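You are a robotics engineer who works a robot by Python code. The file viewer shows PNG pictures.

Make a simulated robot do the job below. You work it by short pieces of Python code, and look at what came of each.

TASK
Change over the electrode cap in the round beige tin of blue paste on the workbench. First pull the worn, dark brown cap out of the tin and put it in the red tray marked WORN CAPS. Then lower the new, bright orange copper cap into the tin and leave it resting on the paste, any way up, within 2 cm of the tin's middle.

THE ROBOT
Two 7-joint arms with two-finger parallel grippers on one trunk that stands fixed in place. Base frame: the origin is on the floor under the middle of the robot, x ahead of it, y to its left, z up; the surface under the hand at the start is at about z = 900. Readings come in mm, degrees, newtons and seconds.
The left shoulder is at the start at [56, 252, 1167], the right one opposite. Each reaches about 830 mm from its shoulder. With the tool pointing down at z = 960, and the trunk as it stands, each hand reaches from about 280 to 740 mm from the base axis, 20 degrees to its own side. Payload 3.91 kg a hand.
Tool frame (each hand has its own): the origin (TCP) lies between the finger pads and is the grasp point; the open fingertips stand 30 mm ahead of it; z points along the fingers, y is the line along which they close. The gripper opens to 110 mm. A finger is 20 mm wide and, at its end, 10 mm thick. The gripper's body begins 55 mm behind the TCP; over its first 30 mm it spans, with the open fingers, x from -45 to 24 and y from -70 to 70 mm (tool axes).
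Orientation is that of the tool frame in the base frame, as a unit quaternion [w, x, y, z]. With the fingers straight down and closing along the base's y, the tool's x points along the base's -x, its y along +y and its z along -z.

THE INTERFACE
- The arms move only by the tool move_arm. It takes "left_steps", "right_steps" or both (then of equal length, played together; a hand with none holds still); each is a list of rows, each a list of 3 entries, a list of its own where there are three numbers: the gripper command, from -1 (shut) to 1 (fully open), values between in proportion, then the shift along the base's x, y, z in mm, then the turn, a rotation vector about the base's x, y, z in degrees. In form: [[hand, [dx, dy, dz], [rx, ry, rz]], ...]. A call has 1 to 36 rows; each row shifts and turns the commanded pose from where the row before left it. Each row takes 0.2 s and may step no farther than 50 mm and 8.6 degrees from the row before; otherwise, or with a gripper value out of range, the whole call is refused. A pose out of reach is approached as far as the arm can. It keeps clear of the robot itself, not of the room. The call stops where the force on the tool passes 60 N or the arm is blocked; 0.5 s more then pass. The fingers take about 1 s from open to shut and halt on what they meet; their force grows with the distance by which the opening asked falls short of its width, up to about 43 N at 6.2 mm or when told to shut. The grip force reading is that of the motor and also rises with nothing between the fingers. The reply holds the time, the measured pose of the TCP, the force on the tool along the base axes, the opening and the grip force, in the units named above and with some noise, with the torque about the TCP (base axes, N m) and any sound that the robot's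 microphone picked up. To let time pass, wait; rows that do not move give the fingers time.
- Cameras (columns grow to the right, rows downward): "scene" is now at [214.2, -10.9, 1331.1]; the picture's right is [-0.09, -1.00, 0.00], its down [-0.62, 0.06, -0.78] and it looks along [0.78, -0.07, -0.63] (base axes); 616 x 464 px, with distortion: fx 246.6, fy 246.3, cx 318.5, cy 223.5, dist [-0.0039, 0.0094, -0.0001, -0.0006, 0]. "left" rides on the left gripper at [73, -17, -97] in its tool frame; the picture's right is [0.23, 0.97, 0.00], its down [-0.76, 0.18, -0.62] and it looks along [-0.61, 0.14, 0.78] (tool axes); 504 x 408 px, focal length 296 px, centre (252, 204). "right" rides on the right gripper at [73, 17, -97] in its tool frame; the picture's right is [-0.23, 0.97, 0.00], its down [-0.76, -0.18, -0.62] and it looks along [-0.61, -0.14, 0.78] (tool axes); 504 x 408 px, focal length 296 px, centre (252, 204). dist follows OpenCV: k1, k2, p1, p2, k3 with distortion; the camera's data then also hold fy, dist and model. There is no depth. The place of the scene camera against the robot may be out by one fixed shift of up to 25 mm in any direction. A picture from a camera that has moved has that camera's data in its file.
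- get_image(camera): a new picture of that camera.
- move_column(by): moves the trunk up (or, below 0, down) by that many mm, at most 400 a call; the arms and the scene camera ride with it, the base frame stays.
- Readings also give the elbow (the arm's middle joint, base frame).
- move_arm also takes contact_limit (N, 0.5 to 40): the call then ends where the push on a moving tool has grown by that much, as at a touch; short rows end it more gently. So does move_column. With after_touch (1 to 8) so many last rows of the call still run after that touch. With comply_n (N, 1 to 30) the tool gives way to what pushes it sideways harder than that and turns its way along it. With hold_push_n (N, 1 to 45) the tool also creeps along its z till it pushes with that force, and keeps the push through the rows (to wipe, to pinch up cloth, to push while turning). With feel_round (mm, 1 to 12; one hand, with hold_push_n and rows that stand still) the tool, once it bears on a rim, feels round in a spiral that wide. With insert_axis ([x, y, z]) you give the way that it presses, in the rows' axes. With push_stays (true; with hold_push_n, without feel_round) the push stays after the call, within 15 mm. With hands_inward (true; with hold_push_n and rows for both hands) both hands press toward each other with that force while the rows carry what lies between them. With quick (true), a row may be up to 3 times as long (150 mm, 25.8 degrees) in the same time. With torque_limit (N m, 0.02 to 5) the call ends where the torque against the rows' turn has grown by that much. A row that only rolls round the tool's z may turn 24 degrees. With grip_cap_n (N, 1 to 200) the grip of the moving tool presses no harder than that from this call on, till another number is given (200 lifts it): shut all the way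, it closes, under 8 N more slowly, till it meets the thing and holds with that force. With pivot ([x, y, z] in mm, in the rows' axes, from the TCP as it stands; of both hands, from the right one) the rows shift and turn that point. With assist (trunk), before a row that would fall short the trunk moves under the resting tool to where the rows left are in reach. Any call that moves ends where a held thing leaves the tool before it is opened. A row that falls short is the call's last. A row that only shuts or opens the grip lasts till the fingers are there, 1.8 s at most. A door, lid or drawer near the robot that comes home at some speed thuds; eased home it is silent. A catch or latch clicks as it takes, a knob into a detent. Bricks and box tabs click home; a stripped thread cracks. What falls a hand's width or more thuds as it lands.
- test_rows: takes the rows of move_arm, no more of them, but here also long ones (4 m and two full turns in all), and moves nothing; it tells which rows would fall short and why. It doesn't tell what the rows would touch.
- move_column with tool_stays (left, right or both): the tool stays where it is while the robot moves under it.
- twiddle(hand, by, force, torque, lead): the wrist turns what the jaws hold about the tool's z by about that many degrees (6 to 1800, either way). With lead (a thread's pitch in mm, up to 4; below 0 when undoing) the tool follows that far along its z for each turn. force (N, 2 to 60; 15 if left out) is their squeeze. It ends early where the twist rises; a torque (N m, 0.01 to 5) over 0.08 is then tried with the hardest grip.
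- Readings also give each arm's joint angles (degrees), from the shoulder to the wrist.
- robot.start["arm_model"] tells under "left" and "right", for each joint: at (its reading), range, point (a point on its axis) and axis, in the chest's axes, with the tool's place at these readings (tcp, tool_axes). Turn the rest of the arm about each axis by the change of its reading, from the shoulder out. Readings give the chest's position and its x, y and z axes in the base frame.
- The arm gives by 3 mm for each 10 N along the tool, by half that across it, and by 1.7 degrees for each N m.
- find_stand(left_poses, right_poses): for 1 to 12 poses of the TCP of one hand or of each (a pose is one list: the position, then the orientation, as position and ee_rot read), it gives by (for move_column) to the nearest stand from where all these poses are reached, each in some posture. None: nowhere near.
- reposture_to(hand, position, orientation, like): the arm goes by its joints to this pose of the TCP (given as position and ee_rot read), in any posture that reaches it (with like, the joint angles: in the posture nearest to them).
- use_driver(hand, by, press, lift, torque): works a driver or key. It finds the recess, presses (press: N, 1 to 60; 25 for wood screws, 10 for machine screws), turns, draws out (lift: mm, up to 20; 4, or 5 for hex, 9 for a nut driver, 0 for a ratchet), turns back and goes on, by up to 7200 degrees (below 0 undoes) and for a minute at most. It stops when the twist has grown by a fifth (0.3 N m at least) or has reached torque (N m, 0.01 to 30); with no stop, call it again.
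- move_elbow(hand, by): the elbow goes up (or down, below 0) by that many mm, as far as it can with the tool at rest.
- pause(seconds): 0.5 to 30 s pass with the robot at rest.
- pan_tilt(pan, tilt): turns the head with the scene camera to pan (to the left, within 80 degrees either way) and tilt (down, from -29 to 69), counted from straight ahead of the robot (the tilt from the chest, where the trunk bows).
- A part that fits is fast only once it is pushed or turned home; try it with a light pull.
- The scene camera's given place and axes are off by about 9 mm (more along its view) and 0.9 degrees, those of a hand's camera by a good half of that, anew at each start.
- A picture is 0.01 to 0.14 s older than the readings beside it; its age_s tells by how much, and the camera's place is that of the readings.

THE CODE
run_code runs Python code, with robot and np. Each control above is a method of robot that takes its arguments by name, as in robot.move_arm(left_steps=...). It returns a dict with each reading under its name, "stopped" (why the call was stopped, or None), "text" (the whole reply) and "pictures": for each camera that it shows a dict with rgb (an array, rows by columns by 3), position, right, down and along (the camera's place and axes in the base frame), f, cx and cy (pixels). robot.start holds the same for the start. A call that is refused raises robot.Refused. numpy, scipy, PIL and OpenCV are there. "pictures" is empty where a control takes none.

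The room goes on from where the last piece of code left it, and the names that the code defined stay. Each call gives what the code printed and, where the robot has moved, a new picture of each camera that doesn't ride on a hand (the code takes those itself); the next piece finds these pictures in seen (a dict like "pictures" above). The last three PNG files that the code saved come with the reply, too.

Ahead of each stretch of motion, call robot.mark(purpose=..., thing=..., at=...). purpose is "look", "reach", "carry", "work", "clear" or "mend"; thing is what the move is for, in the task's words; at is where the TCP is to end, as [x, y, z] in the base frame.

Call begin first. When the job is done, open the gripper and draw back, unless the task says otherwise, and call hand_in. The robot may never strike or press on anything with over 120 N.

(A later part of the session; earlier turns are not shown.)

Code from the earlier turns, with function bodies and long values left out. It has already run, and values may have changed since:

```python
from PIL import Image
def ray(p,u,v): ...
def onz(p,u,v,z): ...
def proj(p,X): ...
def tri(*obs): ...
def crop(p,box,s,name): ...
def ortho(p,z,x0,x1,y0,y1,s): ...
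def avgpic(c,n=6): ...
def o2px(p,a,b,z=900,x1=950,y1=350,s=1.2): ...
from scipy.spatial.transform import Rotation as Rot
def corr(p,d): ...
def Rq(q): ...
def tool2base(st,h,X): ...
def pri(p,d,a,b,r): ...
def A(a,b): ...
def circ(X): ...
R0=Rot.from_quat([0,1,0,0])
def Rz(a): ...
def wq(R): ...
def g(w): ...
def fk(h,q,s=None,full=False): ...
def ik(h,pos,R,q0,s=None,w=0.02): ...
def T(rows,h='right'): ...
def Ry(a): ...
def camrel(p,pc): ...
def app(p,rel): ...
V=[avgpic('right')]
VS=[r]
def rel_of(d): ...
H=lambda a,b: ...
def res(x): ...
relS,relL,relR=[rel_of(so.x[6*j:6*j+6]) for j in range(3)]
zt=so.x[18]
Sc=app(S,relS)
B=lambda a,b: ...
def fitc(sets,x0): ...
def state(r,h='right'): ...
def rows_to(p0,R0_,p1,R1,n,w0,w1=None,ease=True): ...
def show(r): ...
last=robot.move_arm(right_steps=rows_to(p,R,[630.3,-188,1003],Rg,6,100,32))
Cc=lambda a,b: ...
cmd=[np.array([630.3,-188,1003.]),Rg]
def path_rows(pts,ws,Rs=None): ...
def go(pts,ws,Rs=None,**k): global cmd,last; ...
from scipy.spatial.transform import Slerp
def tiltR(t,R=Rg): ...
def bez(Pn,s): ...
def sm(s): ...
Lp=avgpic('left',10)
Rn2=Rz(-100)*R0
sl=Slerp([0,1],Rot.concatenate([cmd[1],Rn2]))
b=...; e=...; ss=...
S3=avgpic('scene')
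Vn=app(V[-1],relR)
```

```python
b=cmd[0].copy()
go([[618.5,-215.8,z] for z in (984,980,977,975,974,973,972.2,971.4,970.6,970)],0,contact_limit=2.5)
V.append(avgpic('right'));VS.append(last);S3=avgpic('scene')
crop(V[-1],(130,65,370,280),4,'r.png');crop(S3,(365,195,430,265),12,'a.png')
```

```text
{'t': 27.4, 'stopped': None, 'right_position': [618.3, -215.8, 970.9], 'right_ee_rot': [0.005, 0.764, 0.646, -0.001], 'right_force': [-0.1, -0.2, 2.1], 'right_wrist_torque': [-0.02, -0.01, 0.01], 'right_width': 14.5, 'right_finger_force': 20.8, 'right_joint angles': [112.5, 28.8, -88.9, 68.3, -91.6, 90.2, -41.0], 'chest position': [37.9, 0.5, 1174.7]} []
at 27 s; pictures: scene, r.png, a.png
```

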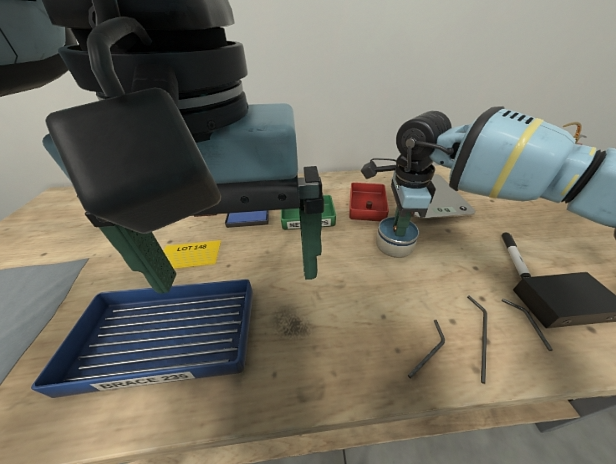

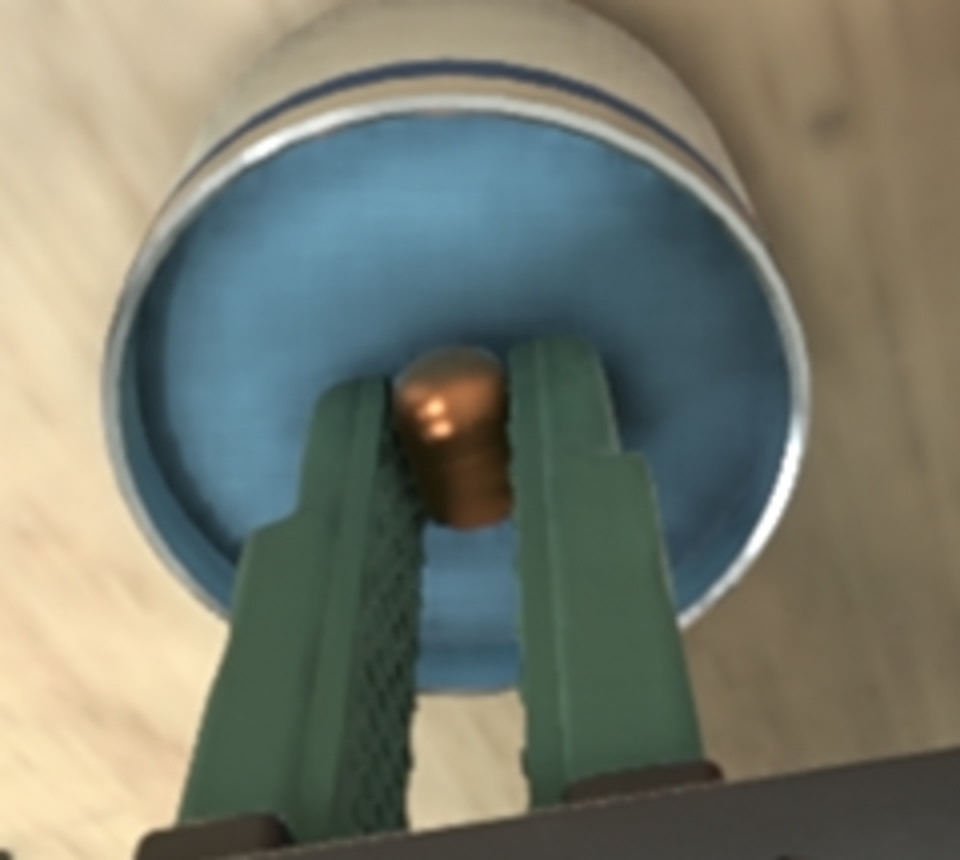

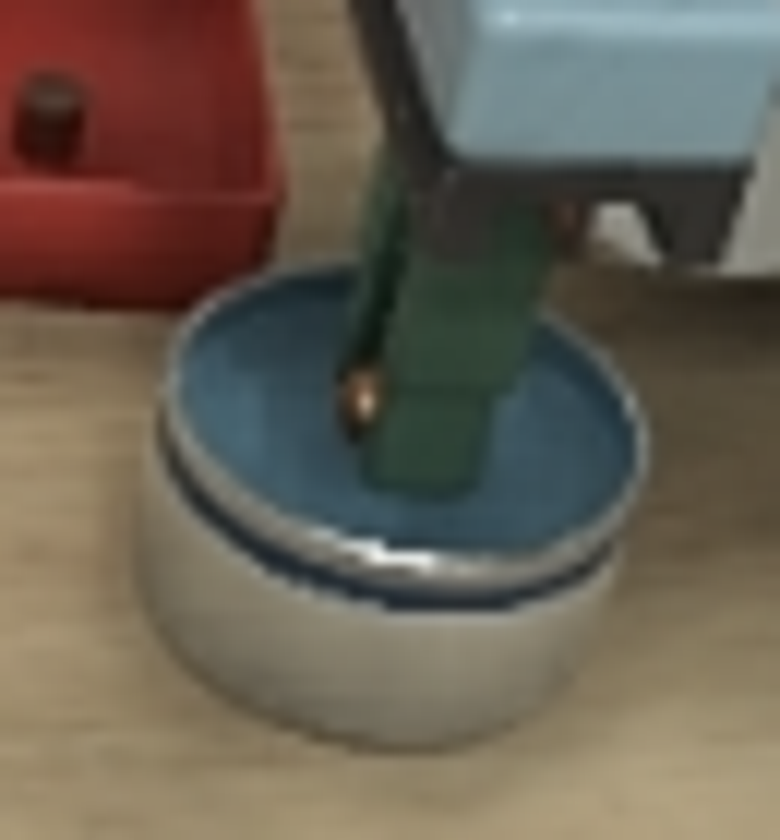

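```python
b=cmd[0].copy()
robot.mark(purpose='clear',thing='new, bright orange copper cap',at=[608,-214,1075])
go([b,b,b+[0,0,1],b+[0,0,6],b+[0,0,16],b+[0,0,32],b+[-2,0,54],b+[-5,1,77],b+[-8,1.5,95],b+[-10.5,1.8,1075-b[2]]],[20,25,28,28,28,36,48,60,70,70])
V.append(avgpic('right'));VS.append(last);S3=avgpic('scene')
crop(V[-1],(0,0,504,408),2,'r.png');crop(S3,(320,160,450,265),7,'a.png')
Vn=app(V[-1],relR)
Image.fromarray(ortho(Vn,947.5,558.5,678.5,-275.3,-155.3,6)).save('l.png')
```

```text
{'t': 30.2, 'stopped': None, 'right_position': [609.1, -213.3, 1074.8], 'right_ee_rot': [0.002, 0.763, 0.646, -0.002], 'right_force': [0.9, 0.3, -0.2], 'right_wrist_torque': [0.01, -0.04, 0.01], 'right_width': 69.8, 'right_finger_force': 0.0, 'right_joint angles': [122.2, 28.7, -86.9, 68.3, -85.9, 99.7, -40.3], 'chest position': [38.0, 0.5, 1174.5]} []
at 30 s; pictures: scene, r.png, a.png, l.png
```

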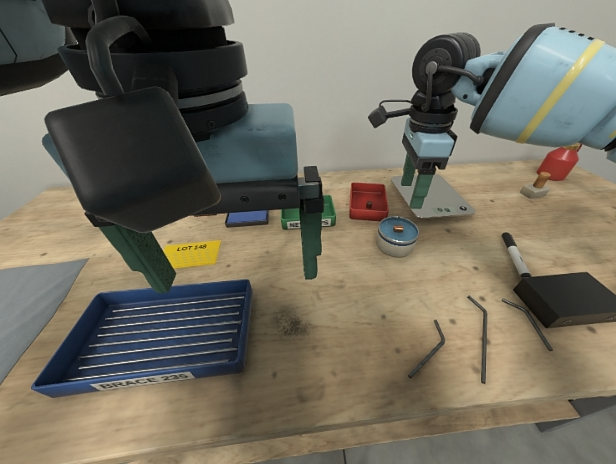

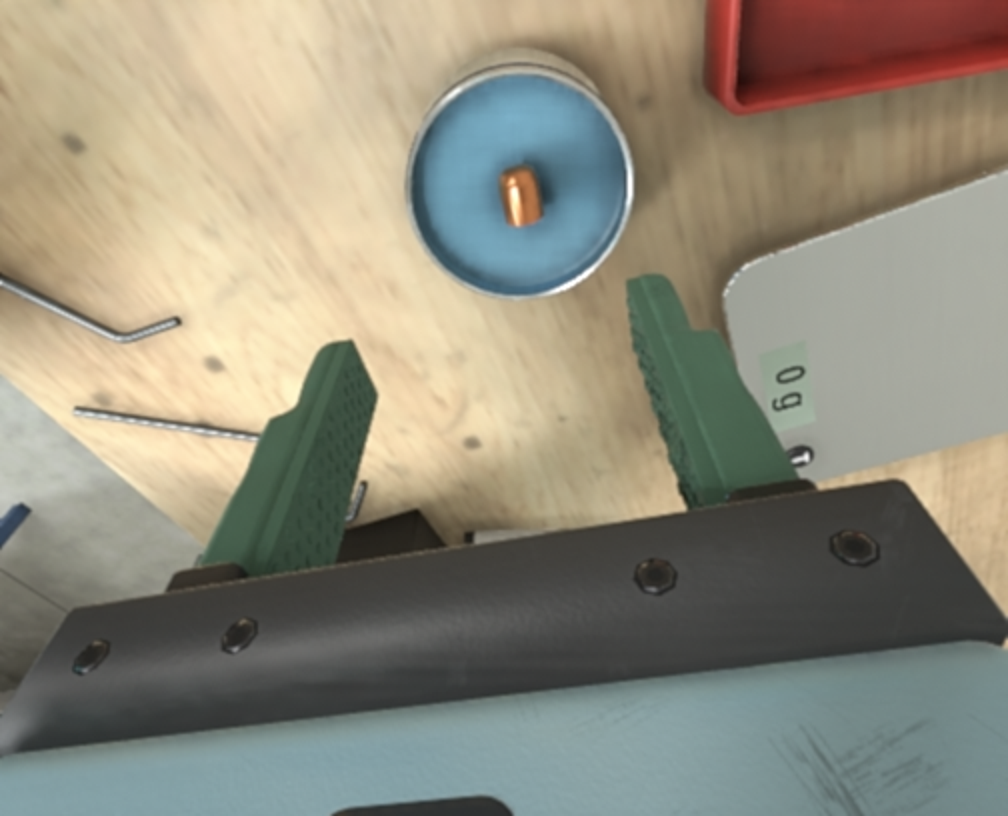

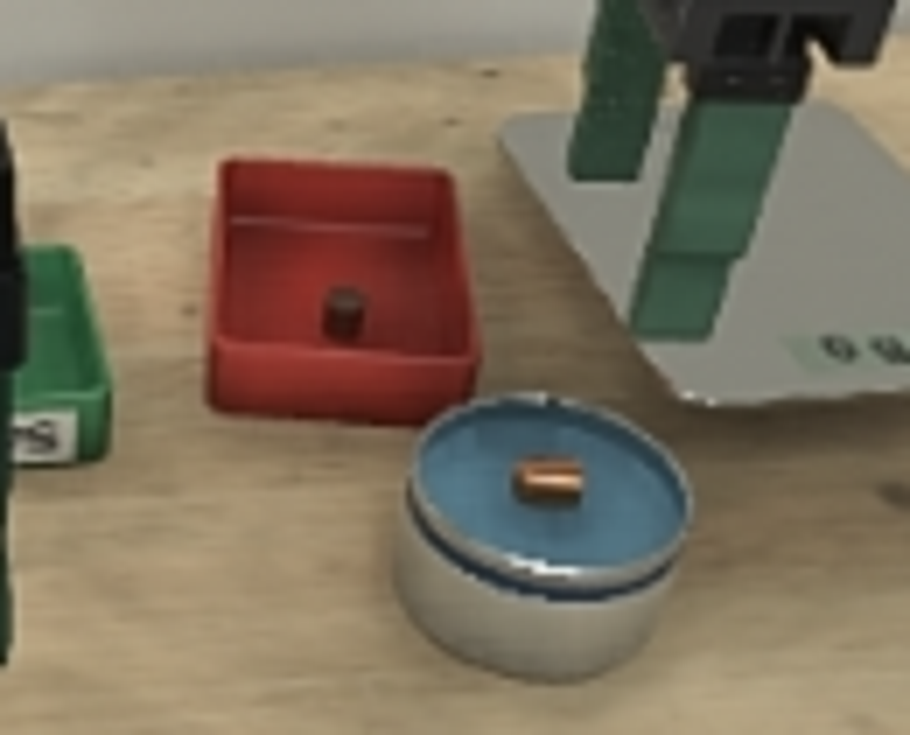

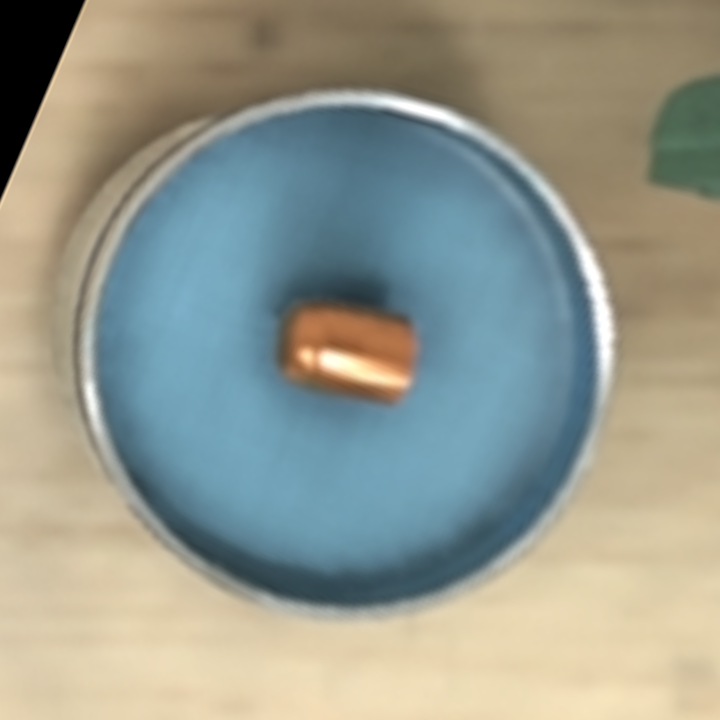

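```python
robot.pause(seconds=3)
Ve=avgpic('right')
def cen(p):
    a=p['rgb'][50:140,215:310].astype(int);m=(a[...,0]-a[...,2]>70)&(a[...,0]-a[...,1]>45);y,x=np.nonzero(m);return x.mean()+215,y.mean()+50
print(cen(V[-1]),cen(Ve))
Image.fromarray(ortho(app(Ve,relR),947.5,558.5,678.5,-275.3,-155.3,6)).save('l.png')
```

```text
(np.float64(261.19217081850536), np.float64(98.01779359430606)) (np.float64(260.70890410958907), np.float64(98.67465753424658))
at 33 s; pictures: scene, l.png
```

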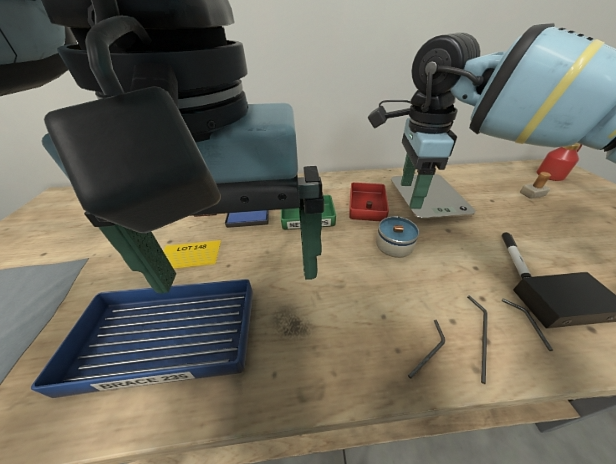

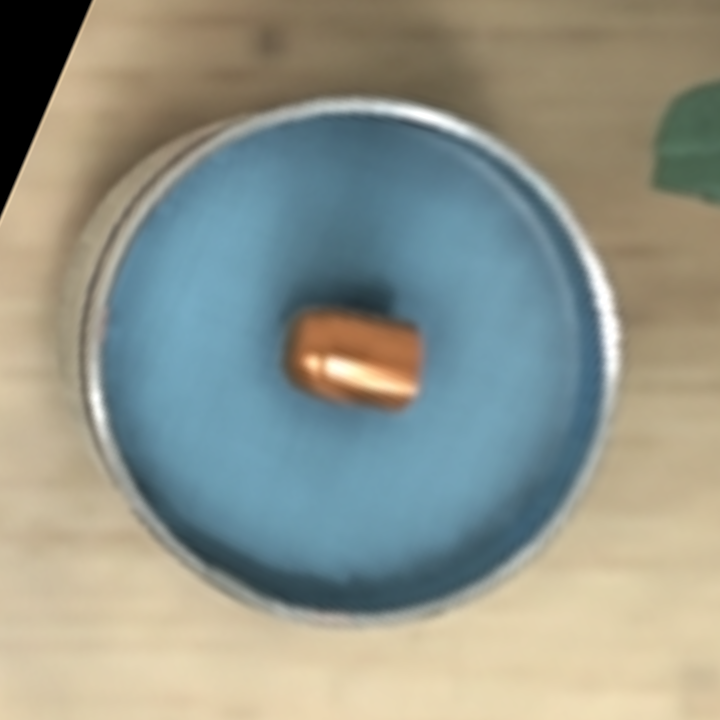

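Request:
hand_in()

```text
Handed in.
```

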